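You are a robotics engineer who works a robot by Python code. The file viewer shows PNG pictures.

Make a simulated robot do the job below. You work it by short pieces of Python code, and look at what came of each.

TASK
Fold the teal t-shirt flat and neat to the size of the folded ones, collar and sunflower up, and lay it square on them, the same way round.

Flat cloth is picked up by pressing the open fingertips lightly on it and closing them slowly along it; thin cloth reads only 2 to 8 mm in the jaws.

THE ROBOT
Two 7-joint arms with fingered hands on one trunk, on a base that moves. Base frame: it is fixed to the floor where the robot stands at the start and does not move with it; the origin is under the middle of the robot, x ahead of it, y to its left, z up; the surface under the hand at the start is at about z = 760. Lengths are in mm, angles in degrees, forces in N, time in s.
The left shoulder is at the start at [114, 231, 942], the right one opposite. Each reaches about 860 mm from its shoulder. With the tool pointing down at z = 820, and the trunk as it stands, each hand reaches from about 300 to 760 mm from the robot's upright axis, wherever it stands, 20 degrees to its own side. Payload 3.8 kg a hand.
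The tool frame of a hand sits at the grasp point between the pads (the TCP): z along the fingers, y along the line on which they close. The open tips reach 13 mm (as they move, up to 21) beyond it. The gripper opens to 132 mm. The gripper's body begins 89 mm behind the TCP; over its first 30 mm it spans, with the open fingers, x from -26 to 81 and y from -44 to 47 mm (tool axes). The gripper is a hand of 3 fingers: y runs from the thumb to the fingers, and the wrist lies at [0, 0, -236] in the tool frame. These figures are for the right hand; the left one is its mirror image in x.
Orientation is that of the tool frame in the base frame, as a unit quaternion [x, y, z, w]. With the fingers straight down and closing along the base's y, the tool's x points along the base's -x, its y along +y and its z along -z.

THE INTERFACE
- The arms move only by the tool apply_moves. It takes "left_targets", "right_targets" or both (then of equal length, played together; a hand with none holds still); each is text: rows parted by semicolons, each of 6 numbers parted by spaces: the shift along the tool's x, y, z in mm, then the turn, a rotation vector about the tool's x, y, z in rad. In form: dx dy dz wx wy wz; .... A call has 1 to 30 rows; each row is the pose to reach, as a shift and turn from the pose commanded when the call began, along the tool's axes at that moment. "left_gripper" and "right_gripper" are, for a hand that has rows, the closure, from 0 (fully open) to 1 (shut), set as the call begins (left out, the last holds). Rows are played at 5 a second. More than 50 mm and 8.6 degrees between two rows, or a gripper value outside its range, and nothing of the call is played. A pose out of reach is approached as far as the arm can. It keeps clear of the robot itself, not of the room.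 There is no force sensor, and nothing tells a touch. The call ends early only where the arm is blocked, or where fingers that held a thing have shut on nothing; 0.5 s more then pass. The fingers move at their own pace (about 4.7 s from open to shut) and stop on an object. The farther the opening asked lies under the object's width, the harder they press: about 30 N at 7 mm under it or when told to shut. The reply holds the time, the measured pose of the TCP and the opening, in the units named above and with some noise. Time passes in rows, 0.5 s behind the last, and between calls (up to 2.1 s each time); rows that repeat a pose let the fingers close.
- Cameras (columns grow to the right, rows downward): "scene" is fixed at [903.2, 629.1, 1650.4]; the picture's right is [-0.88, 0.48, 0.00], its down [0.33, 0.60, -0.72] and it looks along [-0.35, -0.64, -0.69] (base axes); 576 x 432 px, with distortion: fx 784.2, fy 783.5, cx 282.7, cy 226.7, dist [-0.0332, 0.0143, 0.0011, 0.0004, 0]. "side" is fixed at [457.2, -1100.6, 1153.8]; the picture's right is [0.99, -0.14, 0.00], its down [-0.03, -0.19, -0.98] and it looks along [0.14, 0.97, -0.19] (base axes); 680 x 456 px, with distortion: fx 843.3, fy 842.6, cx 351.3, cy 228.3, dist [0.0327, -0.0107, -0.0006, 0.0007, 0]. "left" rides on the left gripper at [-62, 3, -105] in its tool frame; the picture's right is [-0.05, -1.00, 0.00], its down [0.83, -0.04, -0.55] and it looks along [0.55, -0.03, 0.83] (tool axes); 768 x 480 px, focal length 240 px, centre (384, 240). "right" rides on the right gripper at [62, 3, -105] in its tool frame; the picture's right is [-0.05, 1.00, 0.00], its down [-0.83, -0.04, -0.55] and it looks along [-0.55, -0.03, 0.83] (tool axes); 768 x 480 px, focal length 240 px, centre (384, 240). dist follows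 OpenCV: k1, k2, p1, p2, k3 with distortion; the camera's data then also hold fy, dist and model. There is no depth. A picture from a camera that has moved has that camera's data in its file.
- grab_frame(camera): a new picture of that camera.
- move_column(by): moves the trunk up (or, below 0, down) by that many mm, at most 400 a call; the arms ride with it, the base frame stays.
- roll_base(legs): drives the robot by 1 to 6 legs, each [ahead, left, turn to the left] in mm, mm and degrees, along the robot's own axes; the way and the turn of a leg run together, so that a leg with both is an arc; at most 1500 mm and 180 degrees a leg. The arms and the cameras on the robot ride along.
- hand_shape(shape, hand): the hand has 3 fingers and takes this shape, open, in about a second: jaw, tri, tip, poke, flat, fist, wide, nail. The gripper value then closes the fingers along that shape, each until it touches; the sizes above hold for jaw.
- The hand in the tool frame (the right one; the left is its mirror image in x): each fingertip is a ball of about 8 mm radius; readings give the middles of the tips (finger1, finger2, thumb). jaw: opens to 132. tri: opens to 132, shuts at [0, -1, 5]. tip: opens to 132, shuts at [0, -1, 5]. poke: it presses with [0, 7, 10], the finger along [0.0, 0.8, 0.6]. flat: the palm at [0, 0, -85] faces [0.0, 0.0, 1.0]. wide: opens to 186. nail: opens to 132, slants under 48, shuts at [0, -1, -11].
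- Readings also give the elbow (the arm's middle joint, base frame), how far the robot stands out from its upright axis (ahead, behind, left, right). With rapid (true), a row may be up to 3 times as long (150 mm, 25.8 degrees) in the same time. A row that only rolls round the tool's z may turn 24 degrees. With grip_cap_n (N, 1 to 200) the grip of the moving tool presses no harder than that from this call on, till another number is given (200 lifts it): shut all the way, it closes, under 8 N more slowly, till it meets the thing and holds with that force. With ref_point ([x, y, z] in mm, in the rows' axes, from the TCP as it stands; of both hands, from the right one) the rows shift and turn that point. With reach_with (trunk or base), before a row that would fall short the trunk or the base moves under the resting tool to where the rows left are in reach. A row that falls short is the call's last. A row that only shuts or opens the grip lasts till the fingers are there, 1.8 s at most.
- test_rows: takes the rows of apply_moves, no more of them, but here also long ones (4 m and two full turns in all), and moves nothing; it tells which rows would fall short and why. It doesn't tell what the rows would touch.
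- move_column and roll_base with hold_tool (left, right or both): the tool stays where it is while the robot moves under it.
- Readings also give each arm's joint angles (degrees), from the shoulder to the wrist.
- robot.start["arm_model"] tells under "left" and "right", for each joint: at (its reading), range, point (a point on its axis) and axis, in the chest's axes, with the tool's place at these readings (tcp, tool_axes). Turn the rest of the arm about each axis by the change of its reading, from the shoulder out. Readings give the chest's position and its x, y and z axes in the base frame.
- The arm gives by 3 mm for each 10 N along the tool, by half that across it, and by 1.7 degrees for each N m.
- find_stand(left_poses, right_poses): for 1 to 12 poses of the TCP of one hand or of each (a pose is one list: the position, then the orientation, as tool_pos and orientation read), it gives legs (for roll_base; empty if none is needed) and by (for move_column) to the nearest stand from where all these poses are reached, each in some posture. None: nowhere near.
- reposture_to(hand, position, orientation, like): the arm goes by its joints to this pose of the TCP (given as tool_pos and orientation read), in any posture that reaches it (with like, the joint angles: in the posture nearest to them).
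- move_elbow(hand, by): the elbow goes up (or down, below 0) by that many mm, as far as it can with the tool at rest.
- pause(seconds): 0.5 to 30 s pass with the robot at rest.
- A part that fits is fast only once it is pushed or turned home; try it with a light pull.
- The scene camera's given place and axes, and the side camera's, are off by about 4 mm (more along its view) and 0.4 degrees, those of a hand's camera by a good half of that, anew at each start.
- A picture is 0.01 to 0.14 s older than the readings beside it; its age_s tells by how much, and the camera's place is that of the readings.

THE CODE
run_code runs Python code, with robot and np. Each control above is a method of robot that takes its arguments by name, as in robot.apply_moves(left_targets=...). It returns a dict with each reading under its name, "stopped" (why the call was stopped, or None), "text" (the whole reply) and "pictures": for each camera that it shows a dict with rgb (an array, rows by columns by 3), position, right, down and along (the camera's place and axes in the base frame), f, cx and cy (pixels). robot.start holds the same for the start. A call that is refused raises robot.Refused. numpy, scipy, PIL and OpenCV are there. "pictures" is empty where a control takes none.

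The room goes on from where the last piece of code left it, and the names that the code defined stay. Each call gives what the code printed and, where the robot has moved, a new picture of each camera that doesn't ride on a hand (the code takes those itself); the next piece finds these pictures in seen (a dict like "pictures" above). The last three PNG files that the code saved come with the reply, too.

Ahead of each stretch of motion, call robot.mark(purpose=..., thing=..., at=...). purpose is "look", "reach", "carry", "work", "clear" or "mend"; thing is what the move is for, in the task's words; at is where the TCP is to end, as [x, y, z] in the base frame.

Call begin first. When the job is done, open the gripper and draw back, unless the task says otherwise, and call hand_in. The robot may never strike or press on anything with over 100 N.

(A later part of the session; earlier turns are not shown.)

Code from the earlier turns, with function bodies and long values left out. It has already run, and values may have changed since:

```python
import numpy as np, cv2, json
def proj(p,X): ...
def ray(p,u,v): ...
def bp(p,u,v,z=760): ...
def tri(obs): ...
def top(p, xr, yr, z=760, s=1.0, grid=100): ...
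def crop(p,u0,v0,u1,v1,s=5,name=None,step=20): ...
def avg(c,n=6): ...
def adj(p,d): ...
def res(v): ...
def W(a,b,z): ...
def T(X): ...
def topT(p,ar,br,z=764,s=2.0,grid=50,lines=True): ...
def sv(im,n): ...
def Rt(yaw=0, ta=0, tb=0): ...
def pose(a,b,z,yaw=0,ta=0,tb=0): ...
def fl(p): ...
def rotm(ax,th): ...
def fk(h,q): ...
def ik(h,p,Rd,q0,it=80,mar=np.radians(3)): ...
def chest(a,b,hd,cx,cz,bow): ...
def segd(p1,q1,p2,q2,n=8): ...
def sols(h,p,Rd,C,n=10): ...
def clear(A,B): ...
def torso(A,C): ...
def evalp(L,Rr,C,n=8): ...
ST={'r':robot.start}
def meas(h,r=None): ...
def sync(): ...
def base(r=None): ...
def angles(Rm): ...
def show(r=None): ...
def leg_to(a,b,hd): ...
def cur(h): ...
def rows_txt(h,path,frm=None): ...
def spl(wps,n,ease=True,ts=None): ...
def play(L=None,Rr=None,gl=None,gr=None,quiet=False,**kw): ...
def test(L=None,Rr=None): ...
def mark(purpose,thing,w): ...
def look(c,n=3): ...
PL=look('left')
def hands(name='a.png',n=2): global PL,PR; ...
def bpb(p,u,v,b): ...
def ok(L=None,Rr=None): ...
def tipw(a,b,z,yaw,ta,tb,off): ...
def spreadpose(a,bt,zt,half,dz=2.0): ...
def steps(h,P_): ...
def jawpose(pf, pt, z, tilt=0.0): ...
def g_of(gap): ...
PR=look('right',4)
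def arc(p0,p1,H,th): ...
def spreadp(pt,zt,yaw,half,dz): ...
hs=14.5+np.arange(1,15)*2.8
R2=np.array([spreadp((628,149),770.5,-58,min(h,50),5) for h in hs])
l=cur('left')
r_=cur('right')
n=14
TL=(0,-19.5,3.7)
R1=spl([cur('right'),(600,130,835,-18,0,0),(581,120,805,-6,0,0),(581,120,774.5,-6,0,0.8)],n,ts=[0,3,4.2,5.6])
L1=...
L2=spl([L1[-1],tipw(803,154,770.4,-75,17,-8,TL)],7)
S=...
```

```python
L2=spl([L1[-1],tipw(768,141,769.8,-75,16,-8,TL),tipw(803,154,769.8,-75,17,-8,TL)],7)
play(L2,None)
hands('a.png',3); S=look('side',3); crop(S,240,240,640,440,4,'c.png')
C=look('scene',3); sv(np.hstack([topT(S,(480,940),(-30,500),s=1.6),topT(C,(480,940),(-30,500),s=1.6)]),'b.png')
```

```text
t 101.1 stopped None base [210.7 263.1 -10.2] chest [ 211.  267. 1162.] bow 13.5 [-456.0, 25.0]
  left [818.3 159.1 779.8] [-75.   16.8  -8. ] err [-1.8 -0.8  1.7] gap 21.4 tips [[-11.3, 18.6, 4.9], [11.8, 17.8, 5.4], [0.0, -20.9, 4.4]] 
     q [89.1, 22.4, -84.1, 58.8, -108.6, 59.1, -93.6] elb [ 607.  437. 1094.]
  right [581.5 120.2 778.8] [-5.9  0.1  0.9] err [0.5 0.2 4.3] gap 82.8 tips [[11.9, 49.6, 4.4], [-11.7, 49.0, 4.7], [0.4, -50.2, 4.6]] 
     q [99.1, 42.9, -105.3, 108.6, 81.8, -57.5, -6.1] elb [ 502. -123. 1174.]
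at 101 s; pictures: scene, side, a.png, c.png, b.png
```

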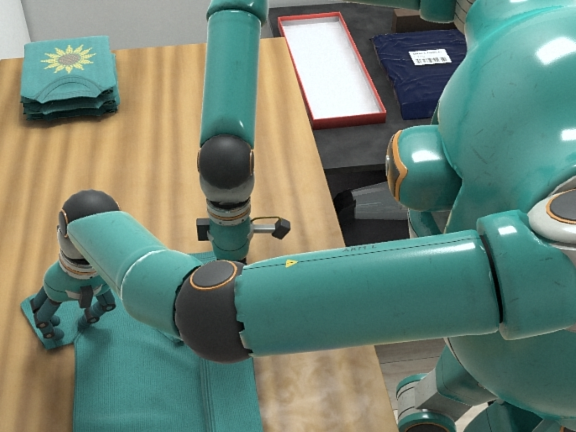

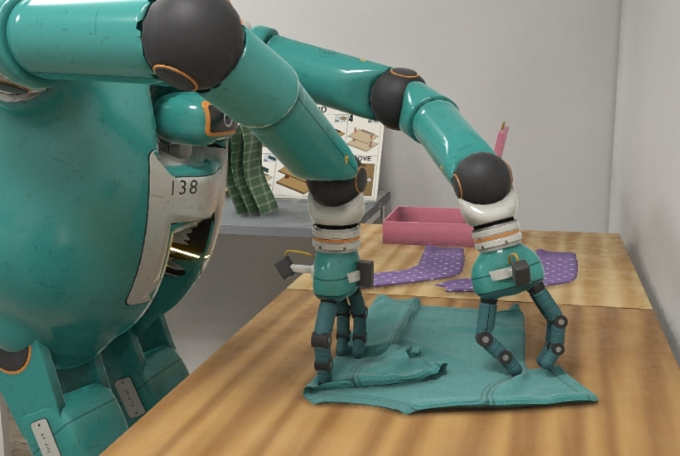

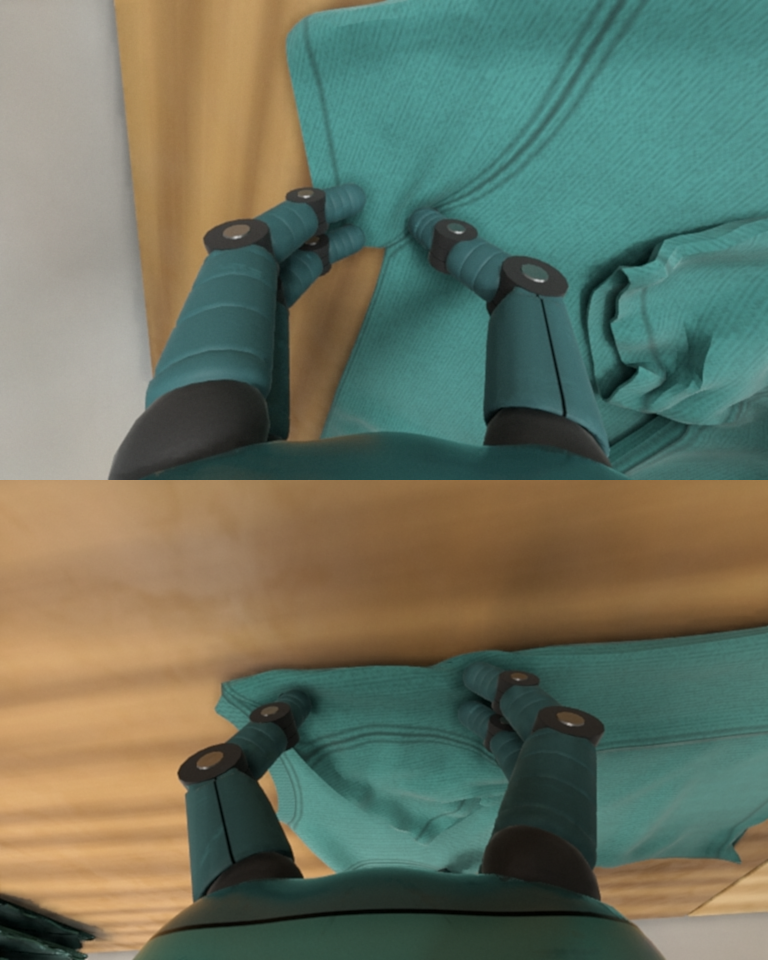

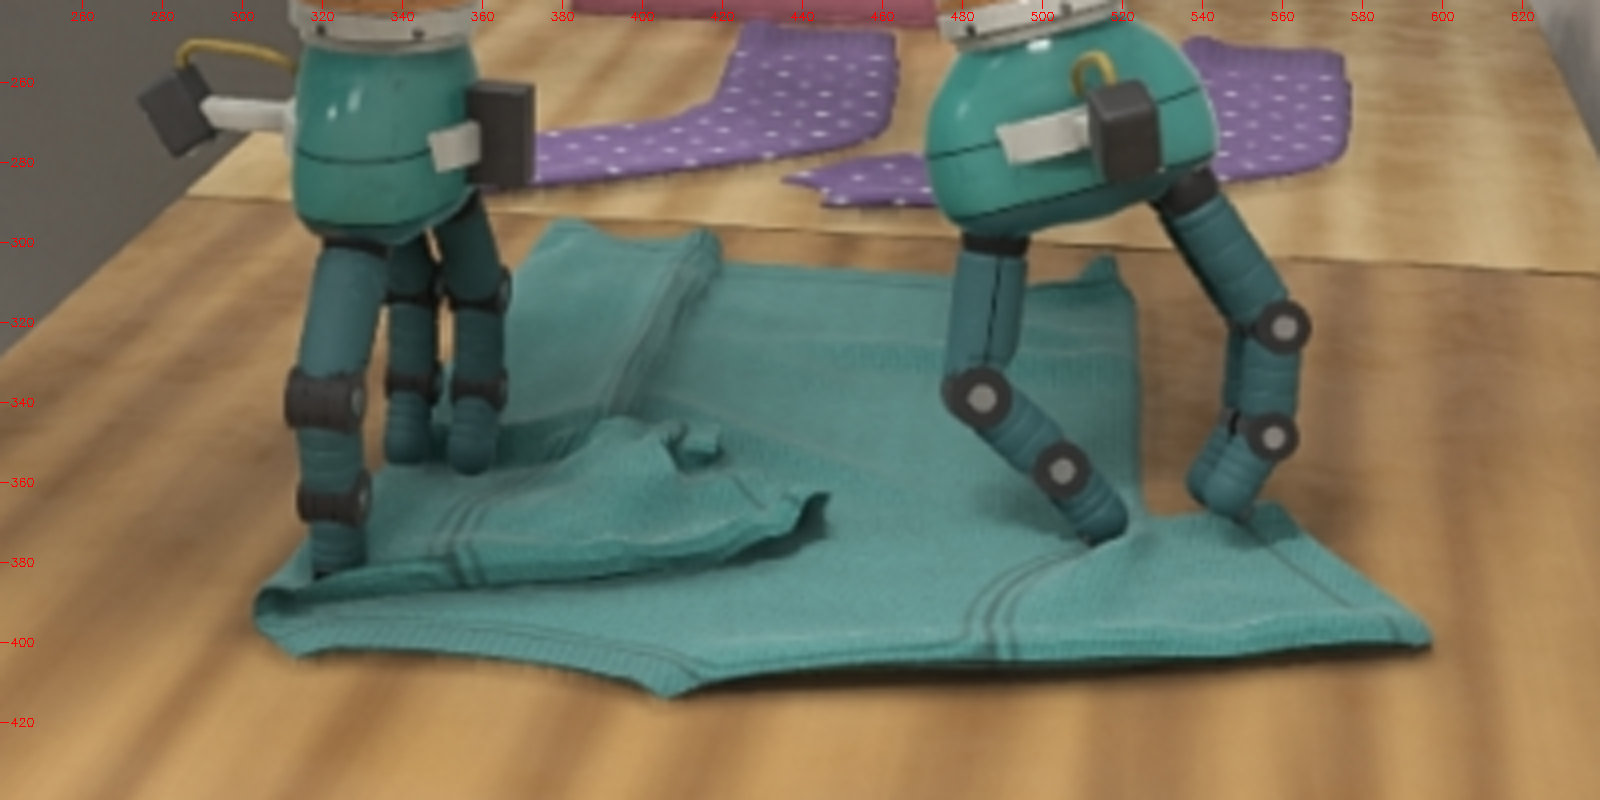

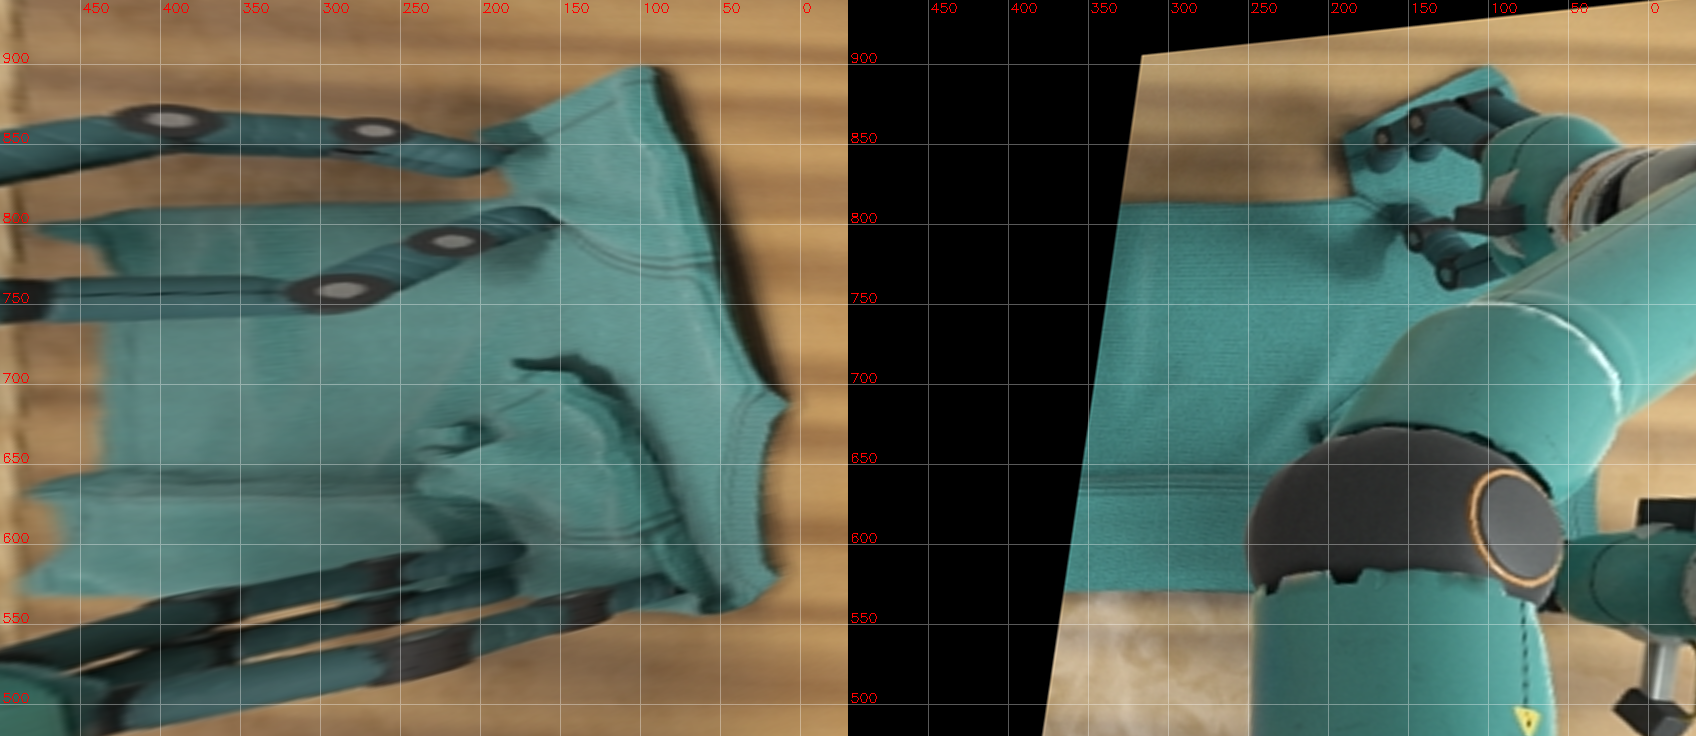

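```python
n=26
L1=spl([cur('left'),(815,165,815,-66,15,-8),(795,290,860,5,6,-3),(785,402,850,90,0,0)],n,ts=[0,0.7,3,5.6],ease=False)
R1=spl([cur('right'),(583,118,820,0,0,0),(640,108,860,40,0,0),(745,105,860,90,0,0)],n,ts=[0,0.8,3,5.6],ease=False)
print(steps('left',L1),steps('right',R1))
if ok(L1,R1):
    mark('reach','far sleeve and hem corner of the teal t-shirt',(878,105,776))
    play(L1,R1,gr=g_of(23))
    r=robot.move_column(by=-150,hold_tool='both'); ST['r']=r; show(); sync()
    lg=leg_to(208,222,0); print(lg)
    r=robot.roll_base(legs=[lg],hold_tool='both'); ST['r']=r; show(); sync()
    hands('a.png',3)
```

```text
(np.float64(15.5), np.float64(7.7)) (np.float64(14.6), np.float64(4.5))
every row is in reach
t 106.8 stopped None base [210.7 263.1 -10.2] chest [ 213.  267. 1161.] bow 13.7 [-456.0, 25.0]
  left [785.8 402.4 849.8] [90.   0.2 -0.1] err [ 0.8  0.4 -0.2] gap 20.7 tips [[-11.3, 18.6, 4.9], [11.8, 17.8, 5.4], [0.0, -20.9, 4.4]] 
     q [82.7, 56.6, -71.8, 83.5, -94.3, 80.8, 54.6] elb [ 591.  626. 1135.]
  right [744.6 104.3 860.6] [90.2 -0.2 -0. ] err [-0.4 -0.7  0.6] gap 22.8 tips [[12.2, 19.7, 5.3], [-12.3, 18.7, 6.1], [-0.3, -20.1, 4.2]] 
     q [102.7, 34.8, -94.1, 70.3, 100.7, -72.1, -135.5] elb [ 523.  -75. 1184.]
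t 109.7 stopped None base [210.6 263.  -10.2] chest [ 262.  258. 1010.] bow 32.0 [-306.0, 175.0]
  left [785.9 402.2 851.1] [89.8  0.2 -0.1] err [0.9 0.2 1.1] gap 20.7 tips [[-11.3, 18.6, 4.9], [11.8, 17.8, 5.4], [0.0, -20.9, 4.4]] 
     q [108.3, 72.1, -59.4, 98.7, -85.0, 99.2, 62.4] elb [ 624.  650. 1036.]
  right [744.8 104.4 861. ] [90.2  0.3 -0. ] err [-0.2 -0.6  1. ] gap 22.8 tips [[12.2, 19.7, 5.3], [-12.3, 18.7, 6.1], [-0.3, -20.1, 4.2]] 
     q [131.7, 50.6, -85.2, 87.1, 104.9, -87.8, -125.8] elb [ 547. -120. 1101.]
[1.0, -41.1, 10.2]
t 111.7 stopped None base [207.4 226.1   0. ] chest [ 260.  228. 1010.] bow 32.0 [-309.0, 173.0]
  left [785.1 403.5 850.8] [90.  0.  0.] err [-0.8  1.3 -0.3] gap 20.7 tips [[-11.3, 18.6, 4.9], [11.8, 17.8, 5.4], [0.0, -20.9, 4.4]] 
     q [112.5, 60.0, -61.4, 87.9, -88.1, 100.9, 53.7] elb [ 588.  621. 1030.]
  right [744.7 106.2 860. ] [89.9  0.2  0.1] err [-0.1  1.8 -1. ] gap 22.8 tips [[12.2, 19.7, 5.3], [-12.3, 18.7, 6.1], [-0.3, -20.1, 4.2]] 
     q [130.1, 60.8, -84.6, 96.6, 104.7, -87.5, -116.3] elb [ 586. -149. 1101.]
at 112 s; pictures: scene, side, a.png
```

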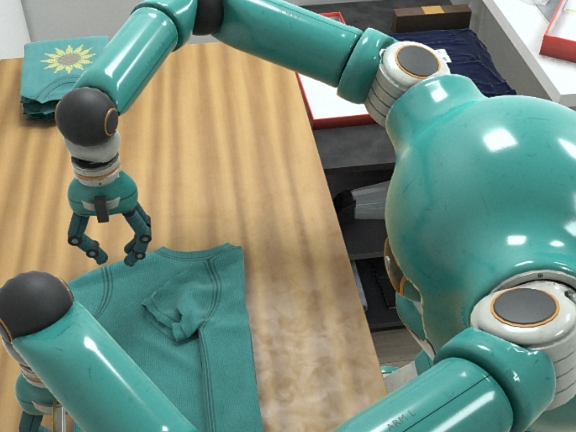

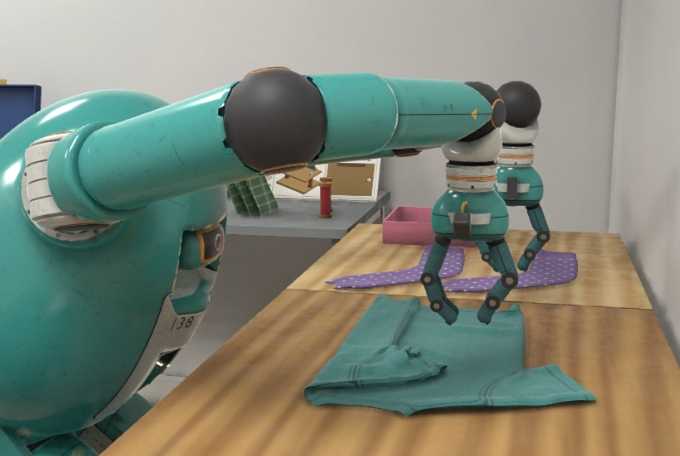

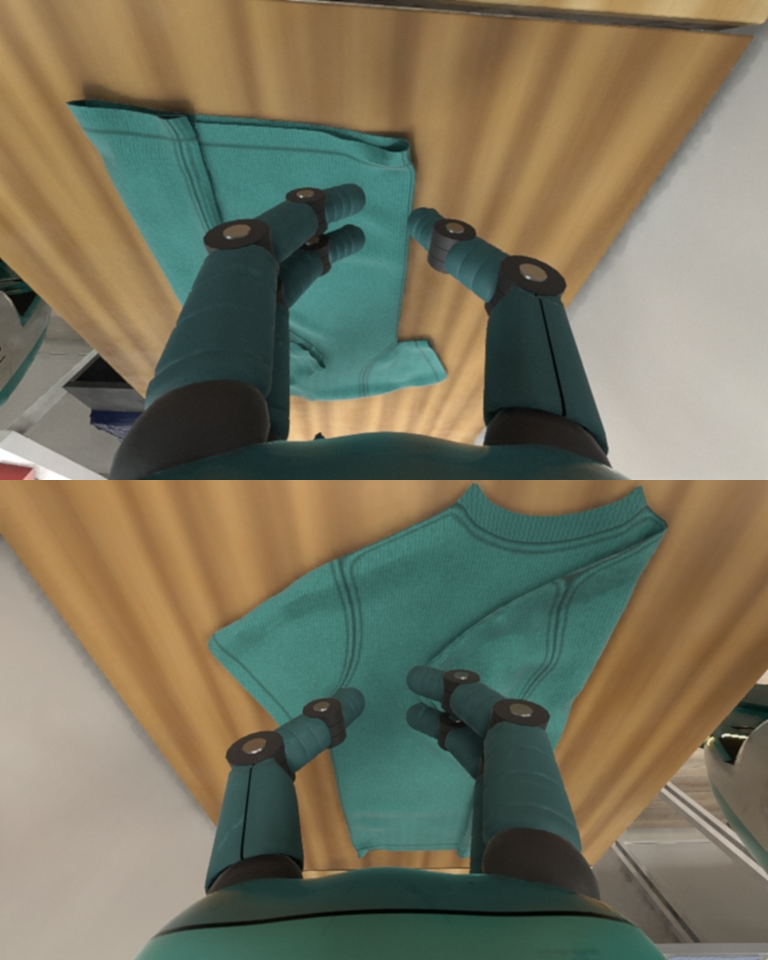

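```python
S=look('side',4); C=look('scene',4)
sv(np.hstack([topT(S,(520,920),(-20,490),z=765,s=1.8),topT(C,(520,920),(-20,380),z=765,s=1.8)]),'a.png')
sv(np.hstack([topT(PL,(520,920),(200,480),z=765,s=2.6),topT(PR,(520,920),(-20,280),z=765,s=2.6)]),'b.png')
crop(PL,50,70,450,230,4,'c.png')
```

```text
at 112 s; pictures: a.png, b.png, c.png
```

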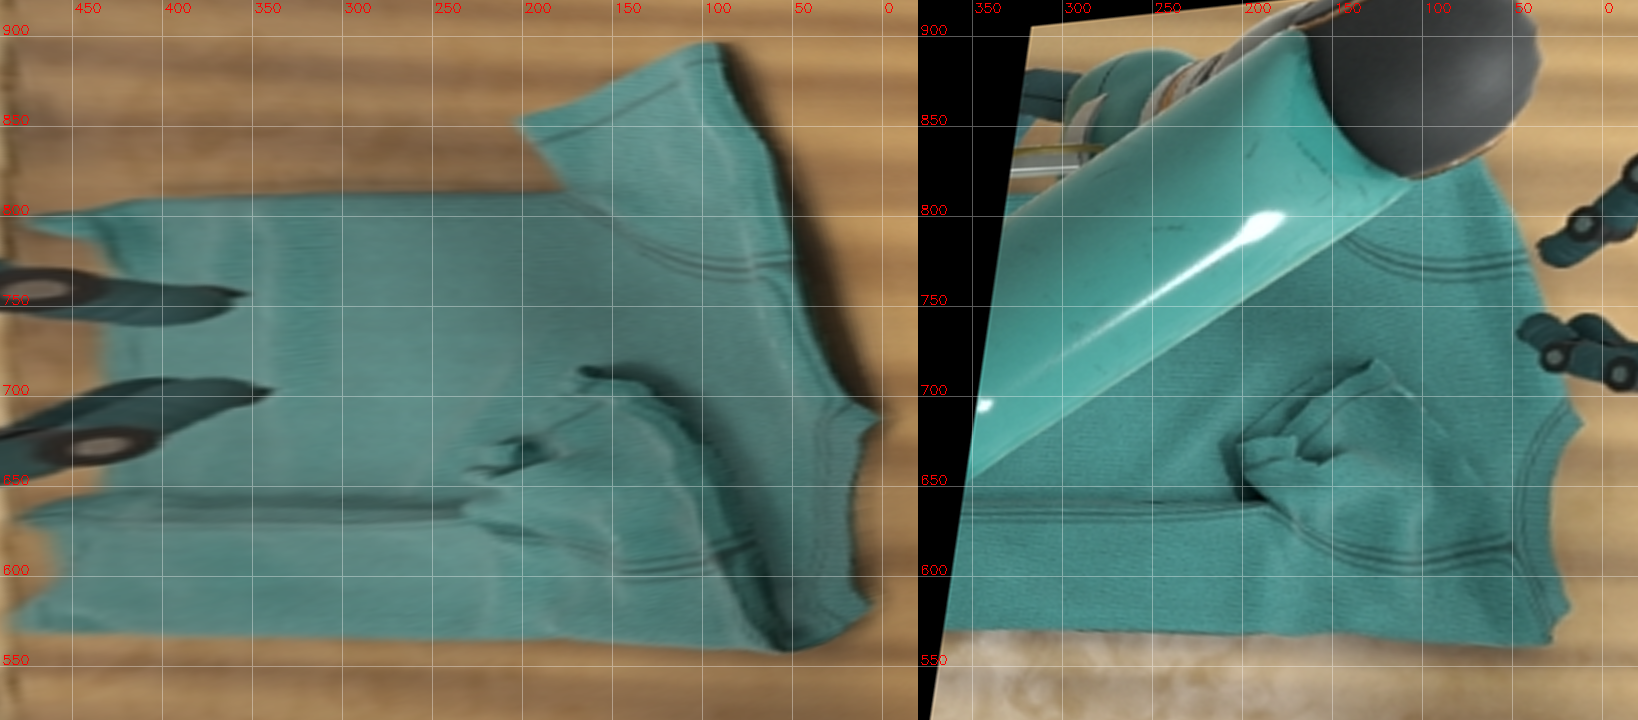

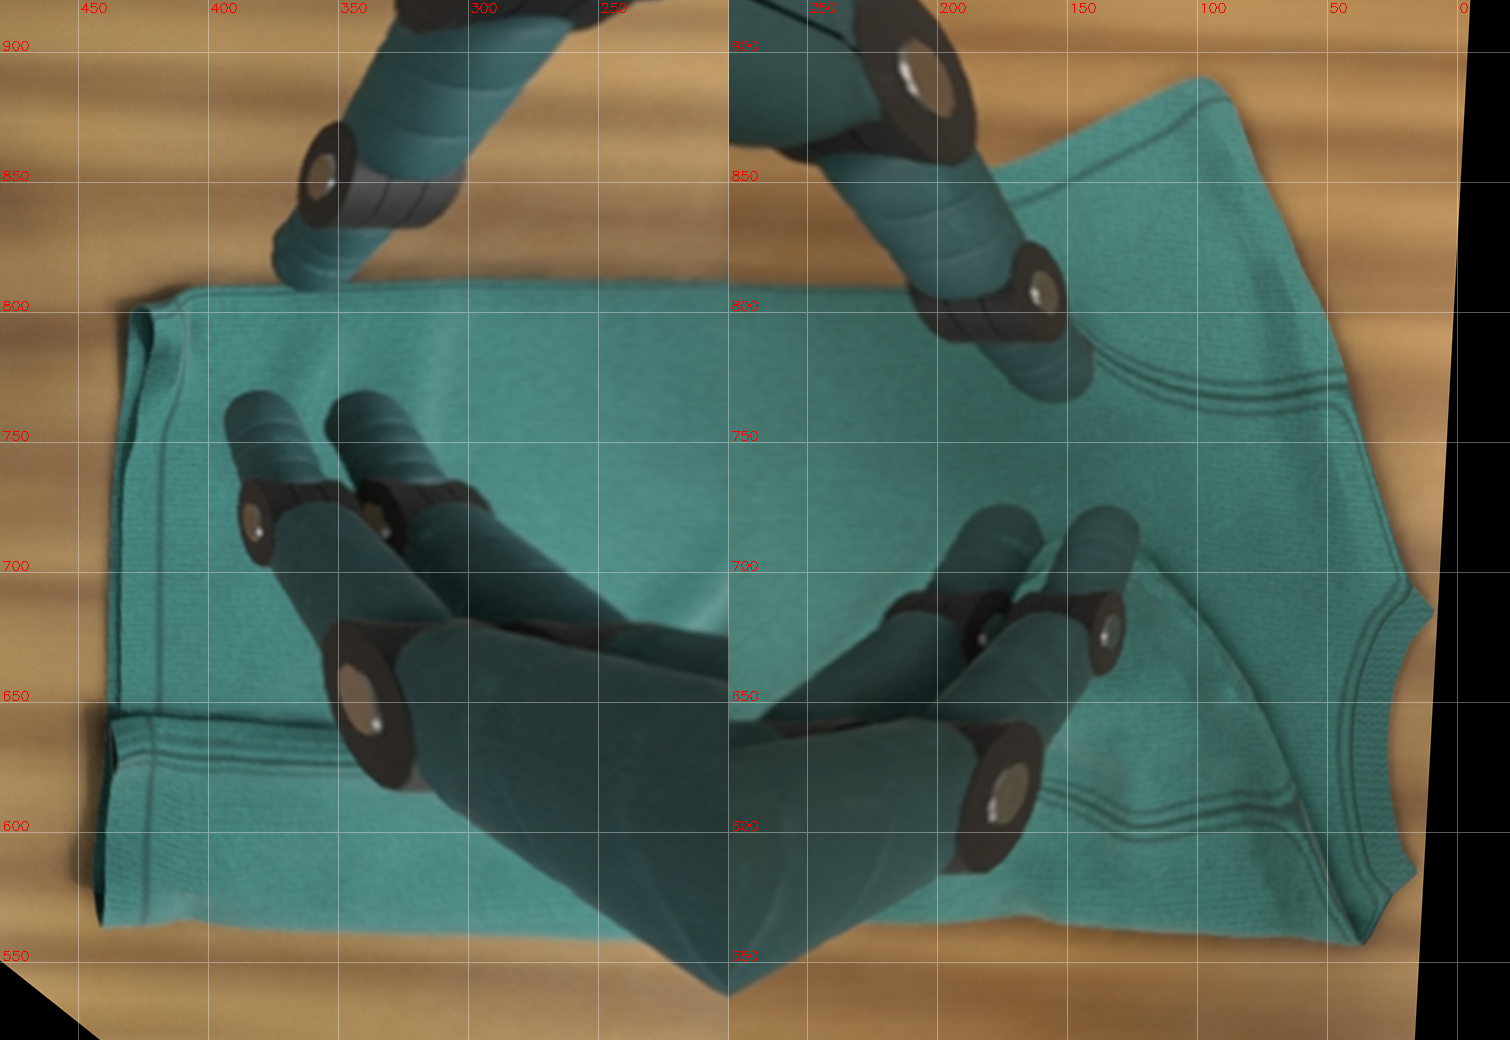

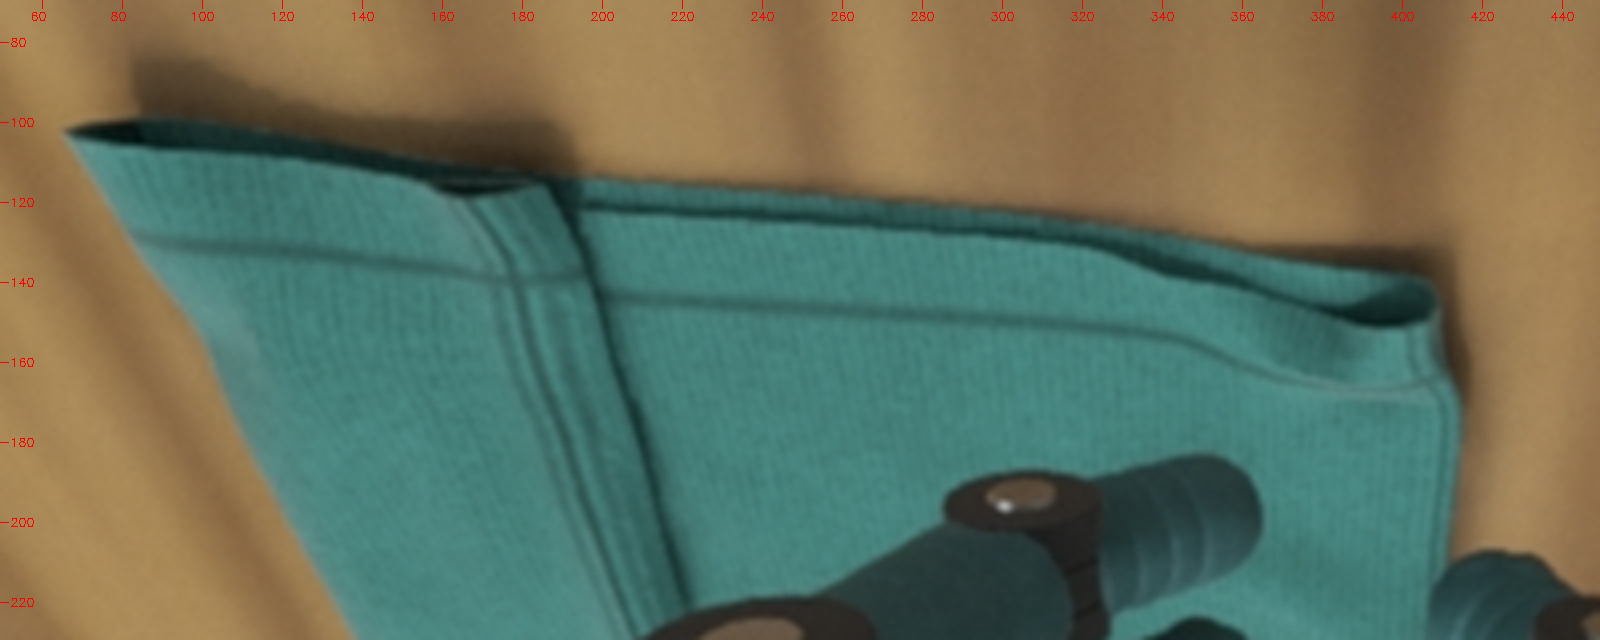

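```python
n=9
L1=spl([cur('left'),(794,408,810,90,-1,0),(794,408,772.5,90,-1.5,0)],n,ts=[0,2,3.3])
R1=spl([cur('right'),(866,101,812,90,-1,0),(868.5,101,773.5,90,-1.2,0)],n,ts=[0,2,3.3])
print(steps('left',L1),steps('right',R1))
if ok(L1,R1):
    play(L1,R1)
    hands('a.png',2)
```

```text
(np.float64(11.5), np.float64(0.2)) (np.float64(32.1), np.float64(0.3))
every row is in reach
t 114.1 stopped None base [207.4 226.    0. ] chest [ 260.  227. 1009.] bow 32.0 [-309.0, 173.0]
  left [793.4 407.5 774.2] [90.  -1.4  0.2] err [-0.6 -0.5  1.7] gap 20.9 tips [[-11.3, 18.6, 4.9], [11.8, 17.8, 5.4], [0.0, -20.9, 4.4]] 
     q [106.1, 57.8, -64.0, 85.3, -92.4, 94.7, 51.0] elb [590. 619. 993.]
  right [869.  100.6 777.7] [89.8 -0.8 -0.1] err [ 0.5 -0.4  4.2] gap 24.4 tips [[12.2, 19.7, 5.3], [-12.3, 18.7, 6.1], [0.2, -19.8, 2.8]] 
     q [122.1, 42.8, -86.8, 56.3, 100.6, -85.0, -140.2] elb [ 625.  -66. 1038.]
at 114 s; pictures: scene, side, a.png
```

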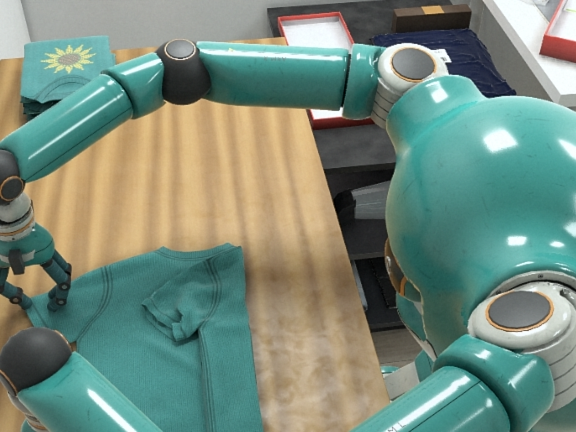

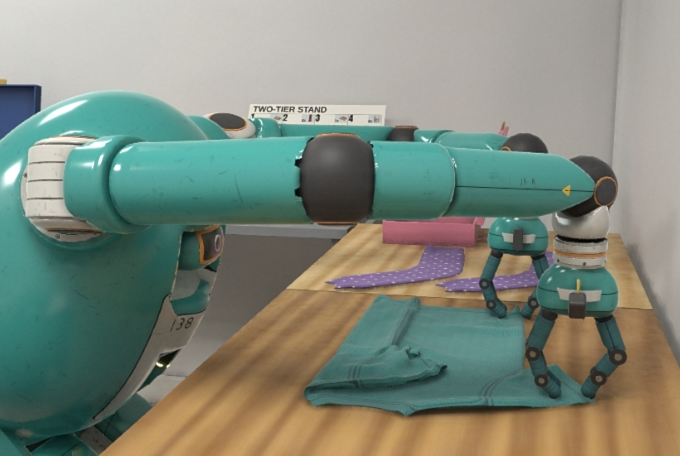

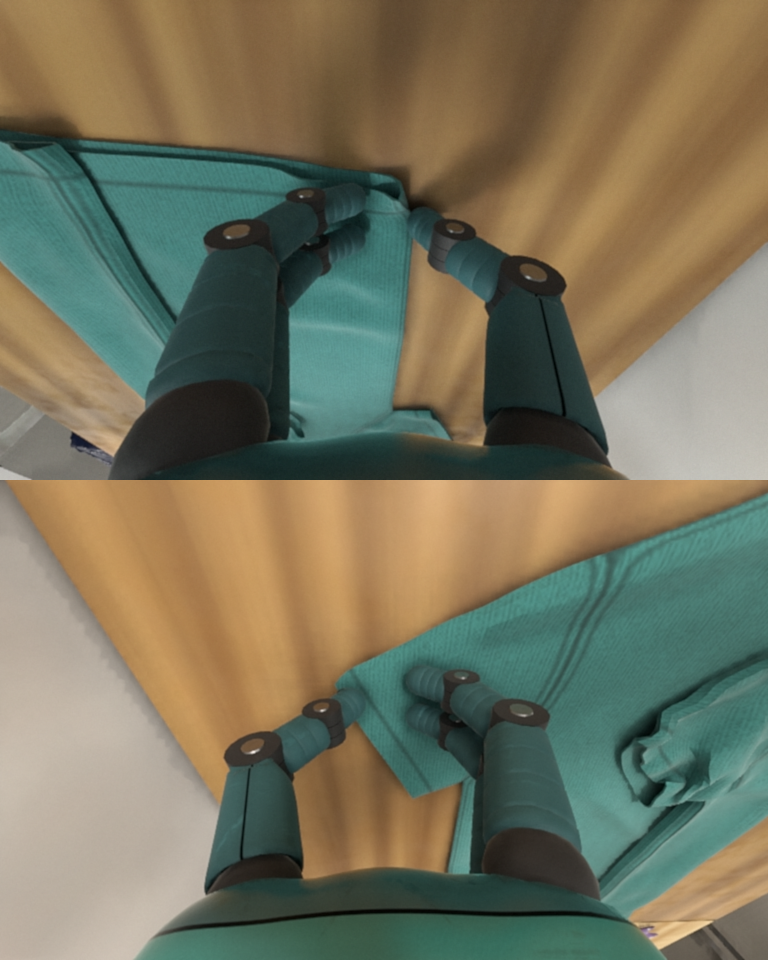

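```python
play([cur('left')]*5,[cur('right')+[0,0,1,0,0,0]]*5,gl=1,gr=1)
LA=((794,408,774.5,90,-1.5,0),(710,409,783,90,0,0),38); RA=((868.5,101,777.5,90,-1.2,0),(642,106,792,90,0,0),96)
th=[6,15,26,37,46]
mark('work','fold the far side of the teal t-shirt in',RA[1])
play(arc(*LA,th),arc(*RA,th))
hands('a.png',3); S=look('side',3); crop(S,260,240,660,440,4,'c.png')
```

```text
t 115.6 stopped None base [207.3 226.    0. ] chest [ 259.  227. 1008.] bow 32.0 [-309.0, 173.0]
  left [793.1 407.2 775.5] [90.  -1.4  0.2] err [-0.9 -0.8  3. ] gap 0.0 tips [[-11.7, 6.4, 5.5], [11.0, 7.1, 5.9], [1.0, -6.3, 4.3]] 
     q [106.2, 57.8, -63.9, 85.3, -92.3, 94.8, 51.0] elb [590. 619. 993.]
  right [868.  100.9 779.4] [89.9 -1.1 -0.1] err [-0.5 -0.1  4.9] gap 0.0 tips [[12.4, 4.0, 7.3], [-11.8, 5.0, 5.6], [0.3, -8.2, 5.3]] 
     q [122.2, 42.6, -86.7, 55.9, 100.8, -85.4, -140.5] elb [ 626.  -65. 1038.]
t 117.3 stopped None base [207.4 226.    0. ] chest [ 260.  227. 1011.] bow 31.9 [-309.0, 173.0]
  left [780.9 408.  803.2] [90.  -1.4  0.2] err [-0.3 -0.1  0.1] gap 0.0 tips [[-12.4, 6.1, 5.2], [12.4, -3.1, 2.7], [0.5, -0.8, 2.9]] 
     q [107.5, 59.8, -62.6, 88.9, -90.3, 97.2, 53.2] elb [ 585.  626. 1008.]
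  right [833.3 101.5 849.4] [89.8 -1.1 -0.2] err [-0.6 -0.3  0.6] gap 0.0 tips [[12.6, 1.4, 5.4], [-12.0, 2.8, 5.7], [0.3, -5.8, 3.6]] 
     q [127.6, 49.6, -84.8, 68.7, 103.1, -90.6, -133.2] elb [ 613.  -95. 1081.]
at 118 s; pictures: scene, side, a.png, c.png
```

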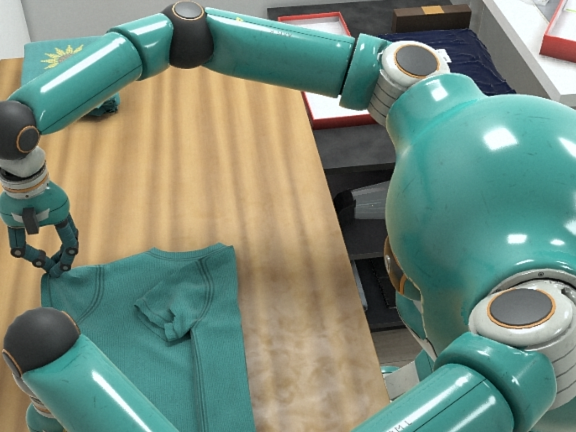

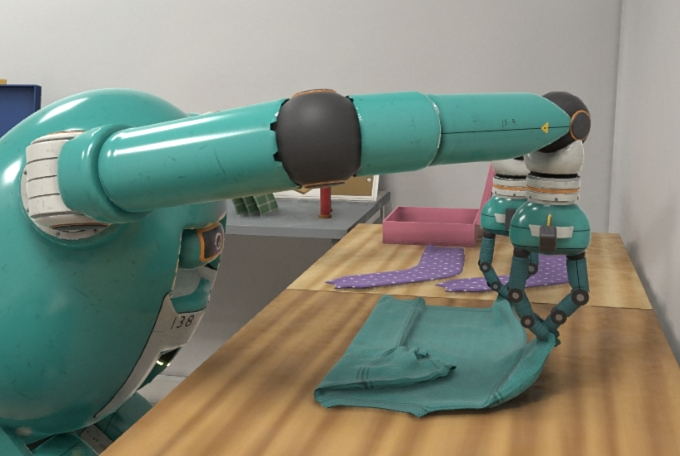

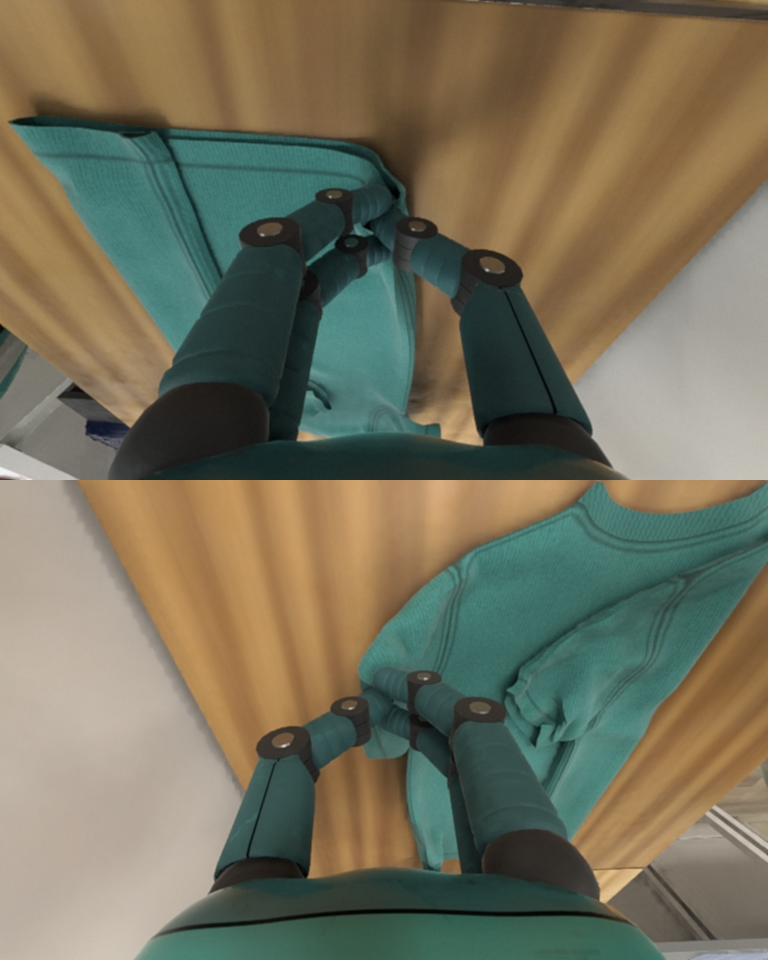

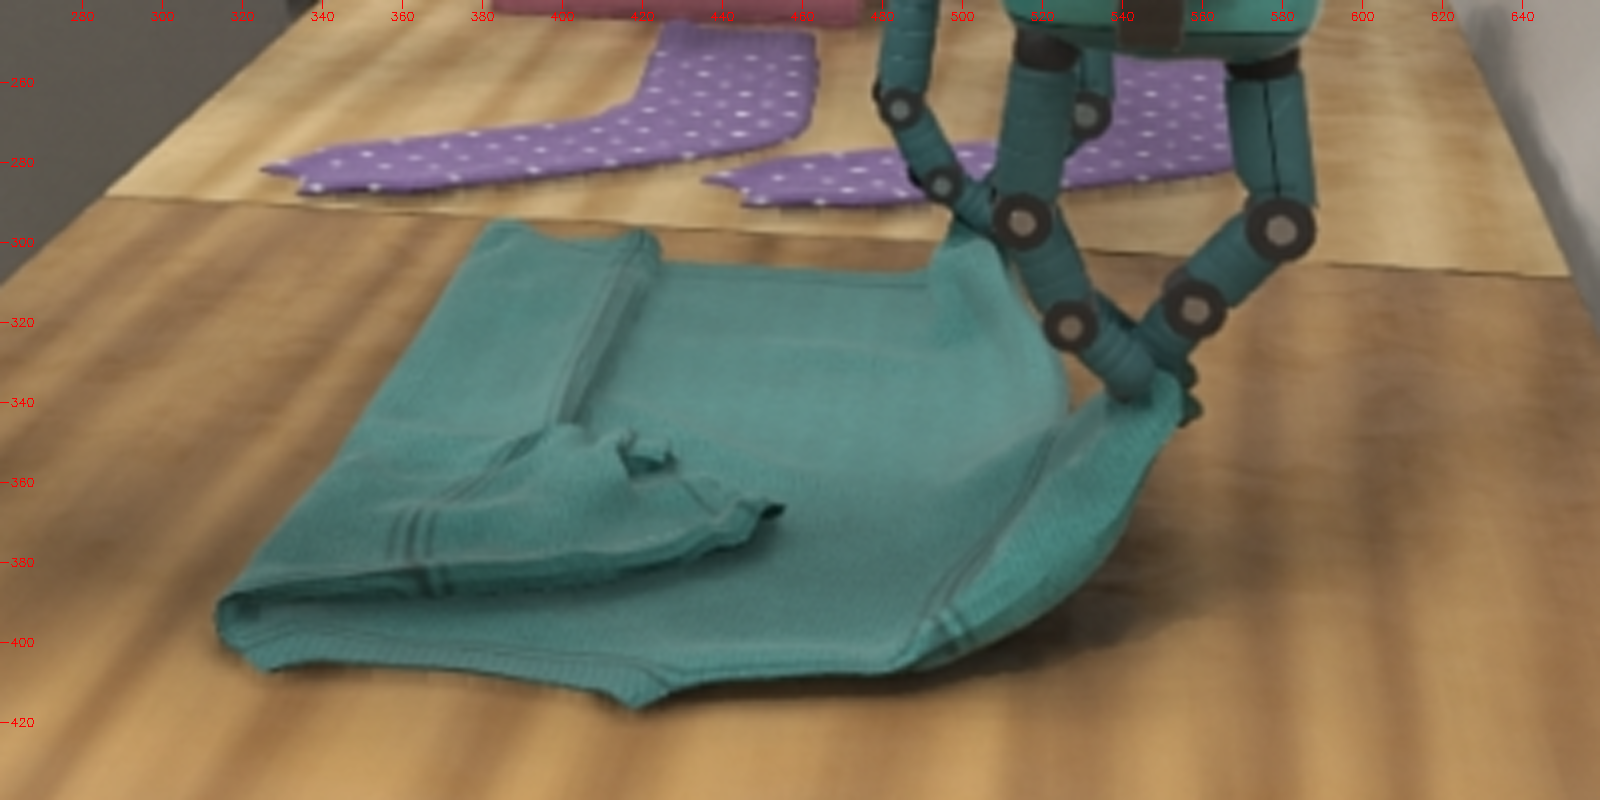

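```python
LA=((794,408,774.5,90,-1.5,0),(712,409,783,90,0,0),38); RA=((868.5,101,777.5,90,-1.2,0),(652,104,792,90,0,0),92)
th=[54,64,75,86,97,108,119,130,141,150,156]
play(arc(*LA,th),arc(*RA,th))
hands('a.png',3); S=look('side',3); crop(S,260,240,660,440,4,'c.png')
C=look('scene',3); sv(np.hstack([topT(S,(520,850),(-20,490),z=768,s=1.8),topT(C,(520,850),(-20,380),z=768,s=1.8)]),'b.png')
```

```text
t 120.2 stopped None base [207.4 226.    0. ] chest [ 260.  227. 1011.] bow 31.9 [-309.0, 173.0]
  left [715.6 408.2 797.9] [89.9 -0.2  0.1] err [ 0.1 -0.8 -0.2] gap 0.0 tips [[-12.4, 6.1, 5.2], [12.4, -3.1, 2.7], [0.5, -0.8, 2.9]] 
     q [103.6, 66.9, -60.7, 107.5, -89.2, 95.4, 64.2] elb [ 561.  662. 1007.]
  right [660.7 103.4 829.3] [89.8 -0.1  0.1] err [-0.7 -0.5  0.5] gap 0.0 tips [[12.6, 1.4, 5.4], [-12.0, 2.8, 5.7], [0.3, -5.8, 3.6]] 
     q [127.9, 67.0, -84.8, 117.5, 102.4, -82.7, -102.3] elb [ 569. -180. 1096.]
at 121 s; pictures: scene, side, a.png, c.png, b.png
```

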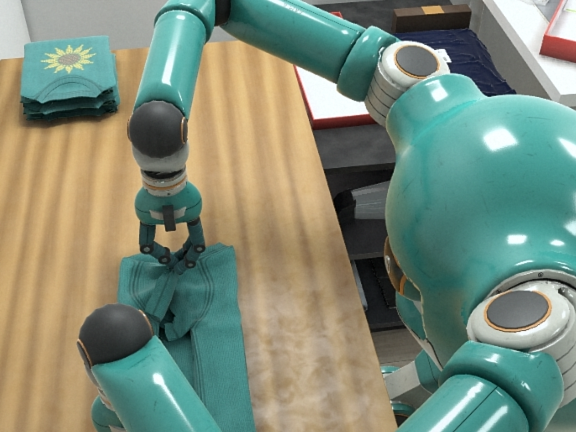

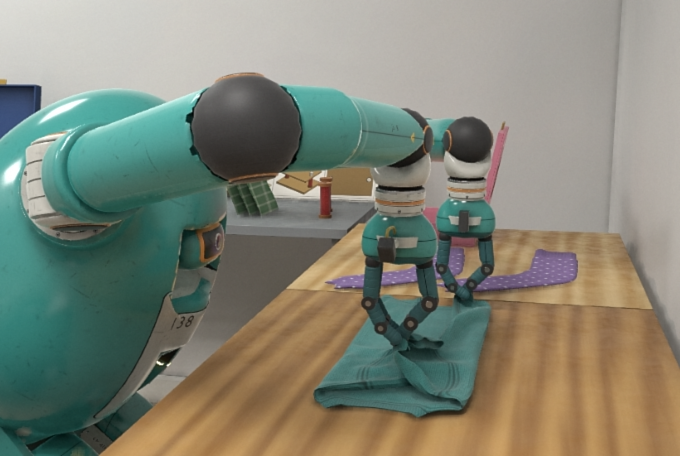

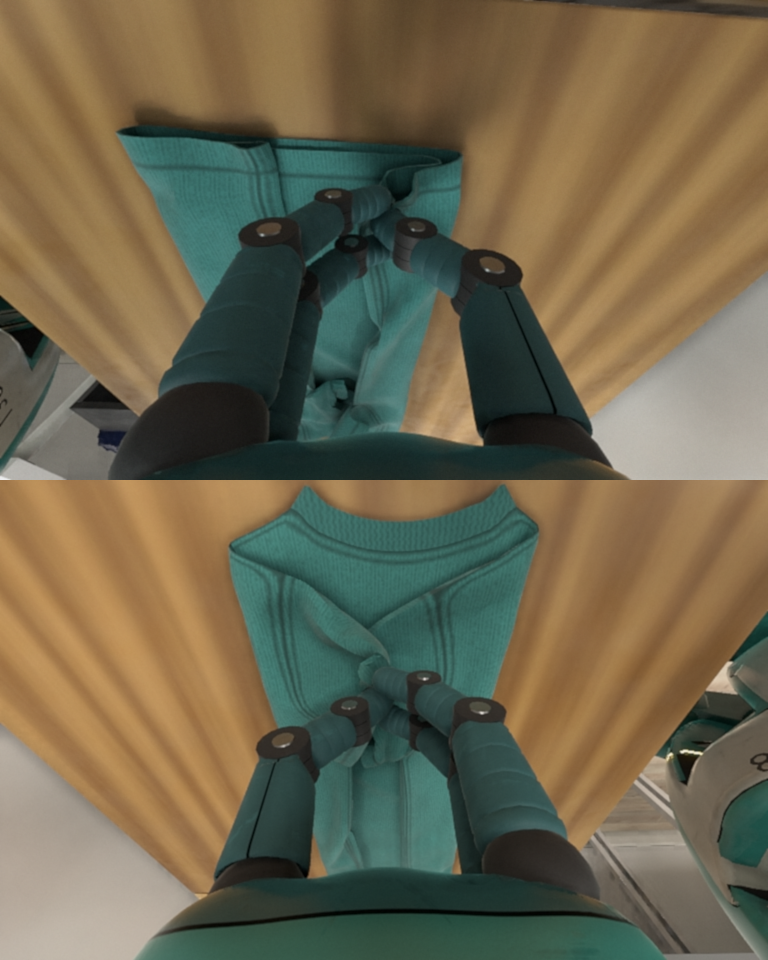

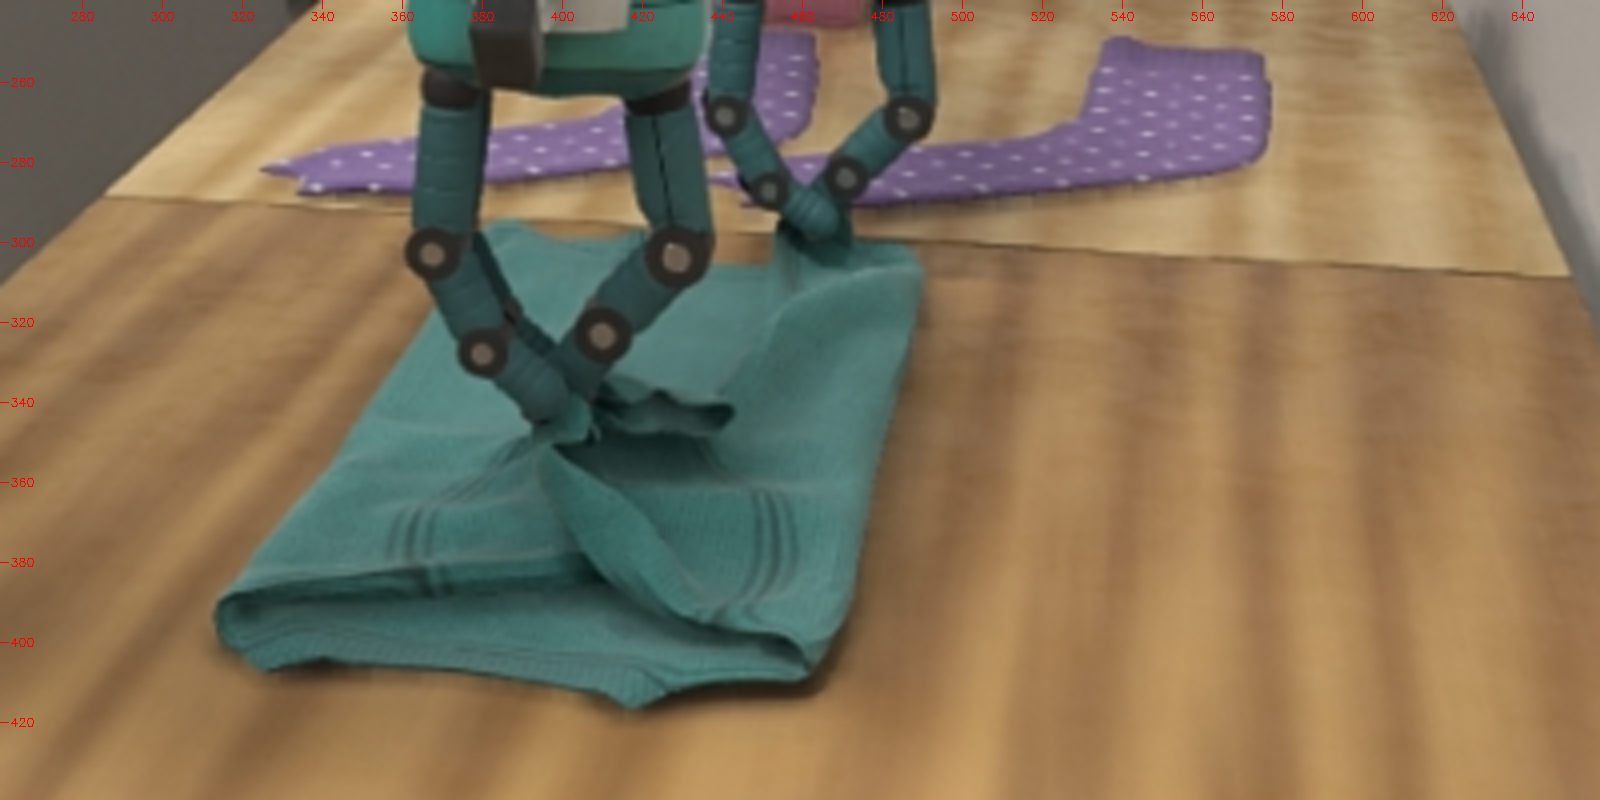

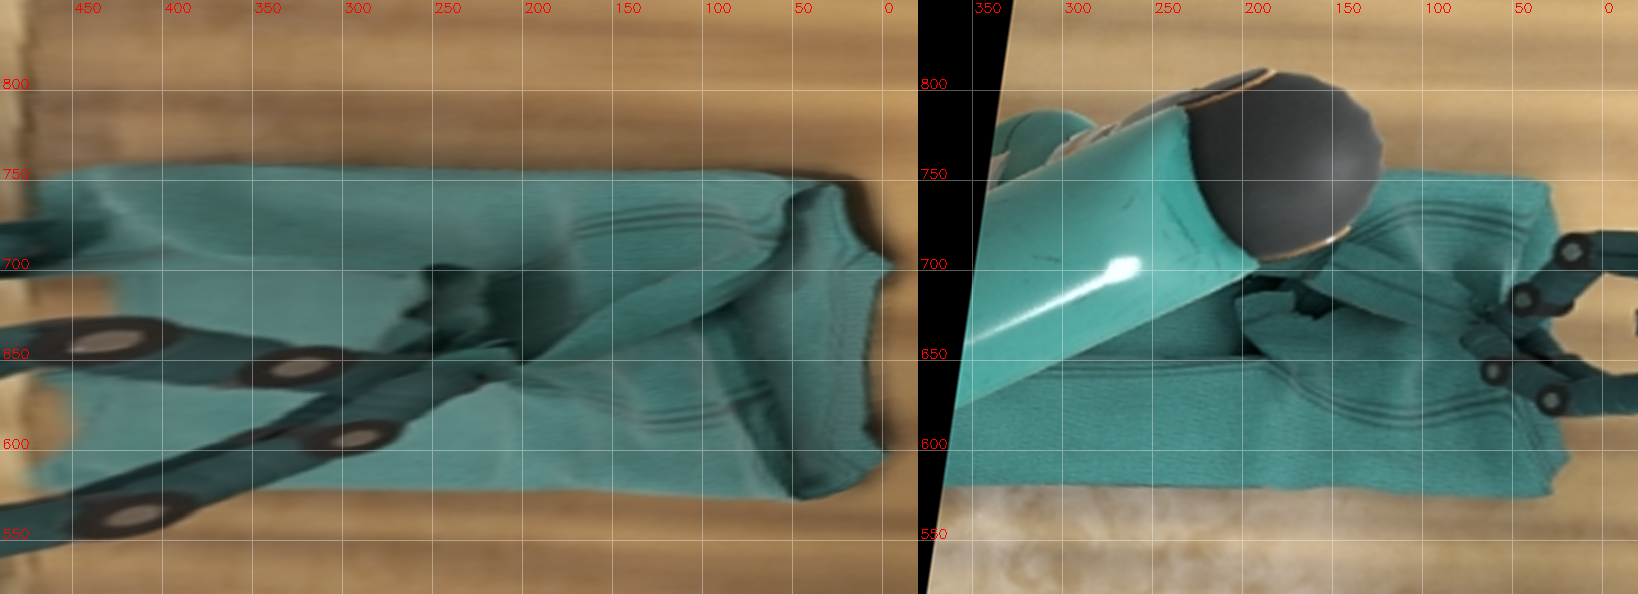

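```python
n=8
L1=spl([cur('left'),(706,409,787,90,38,0)],n); R1=spl([cur('right'),(640,105,800,90,46,0)],n)
print(steps('left',L1),steps('right',R1))
if ok(L1,R1):
    play(L1,R1)
    hands('a.png',3); S=look('side',3); crop(S,260,240,660,440,4,'c.png')
    C=look('scene',3); crop(C,90,220,290,432,6,'b.png')
```

```text
(np.float64(2.3), np.float64(6.0)) (np.float64(5.7), np.float64(7.3))
right hand would fall short: row 6, 7, 8 (row 6: joint 4 at its end (1 is at the shoulder); short by 6.0 mm and 8.0 degrees; the last pose is in reach with the trunk moved by 100.0 mm; with reach_with the robot looks for a place from which the rows are in reach)
at 121 s; pictures: scene, side
```

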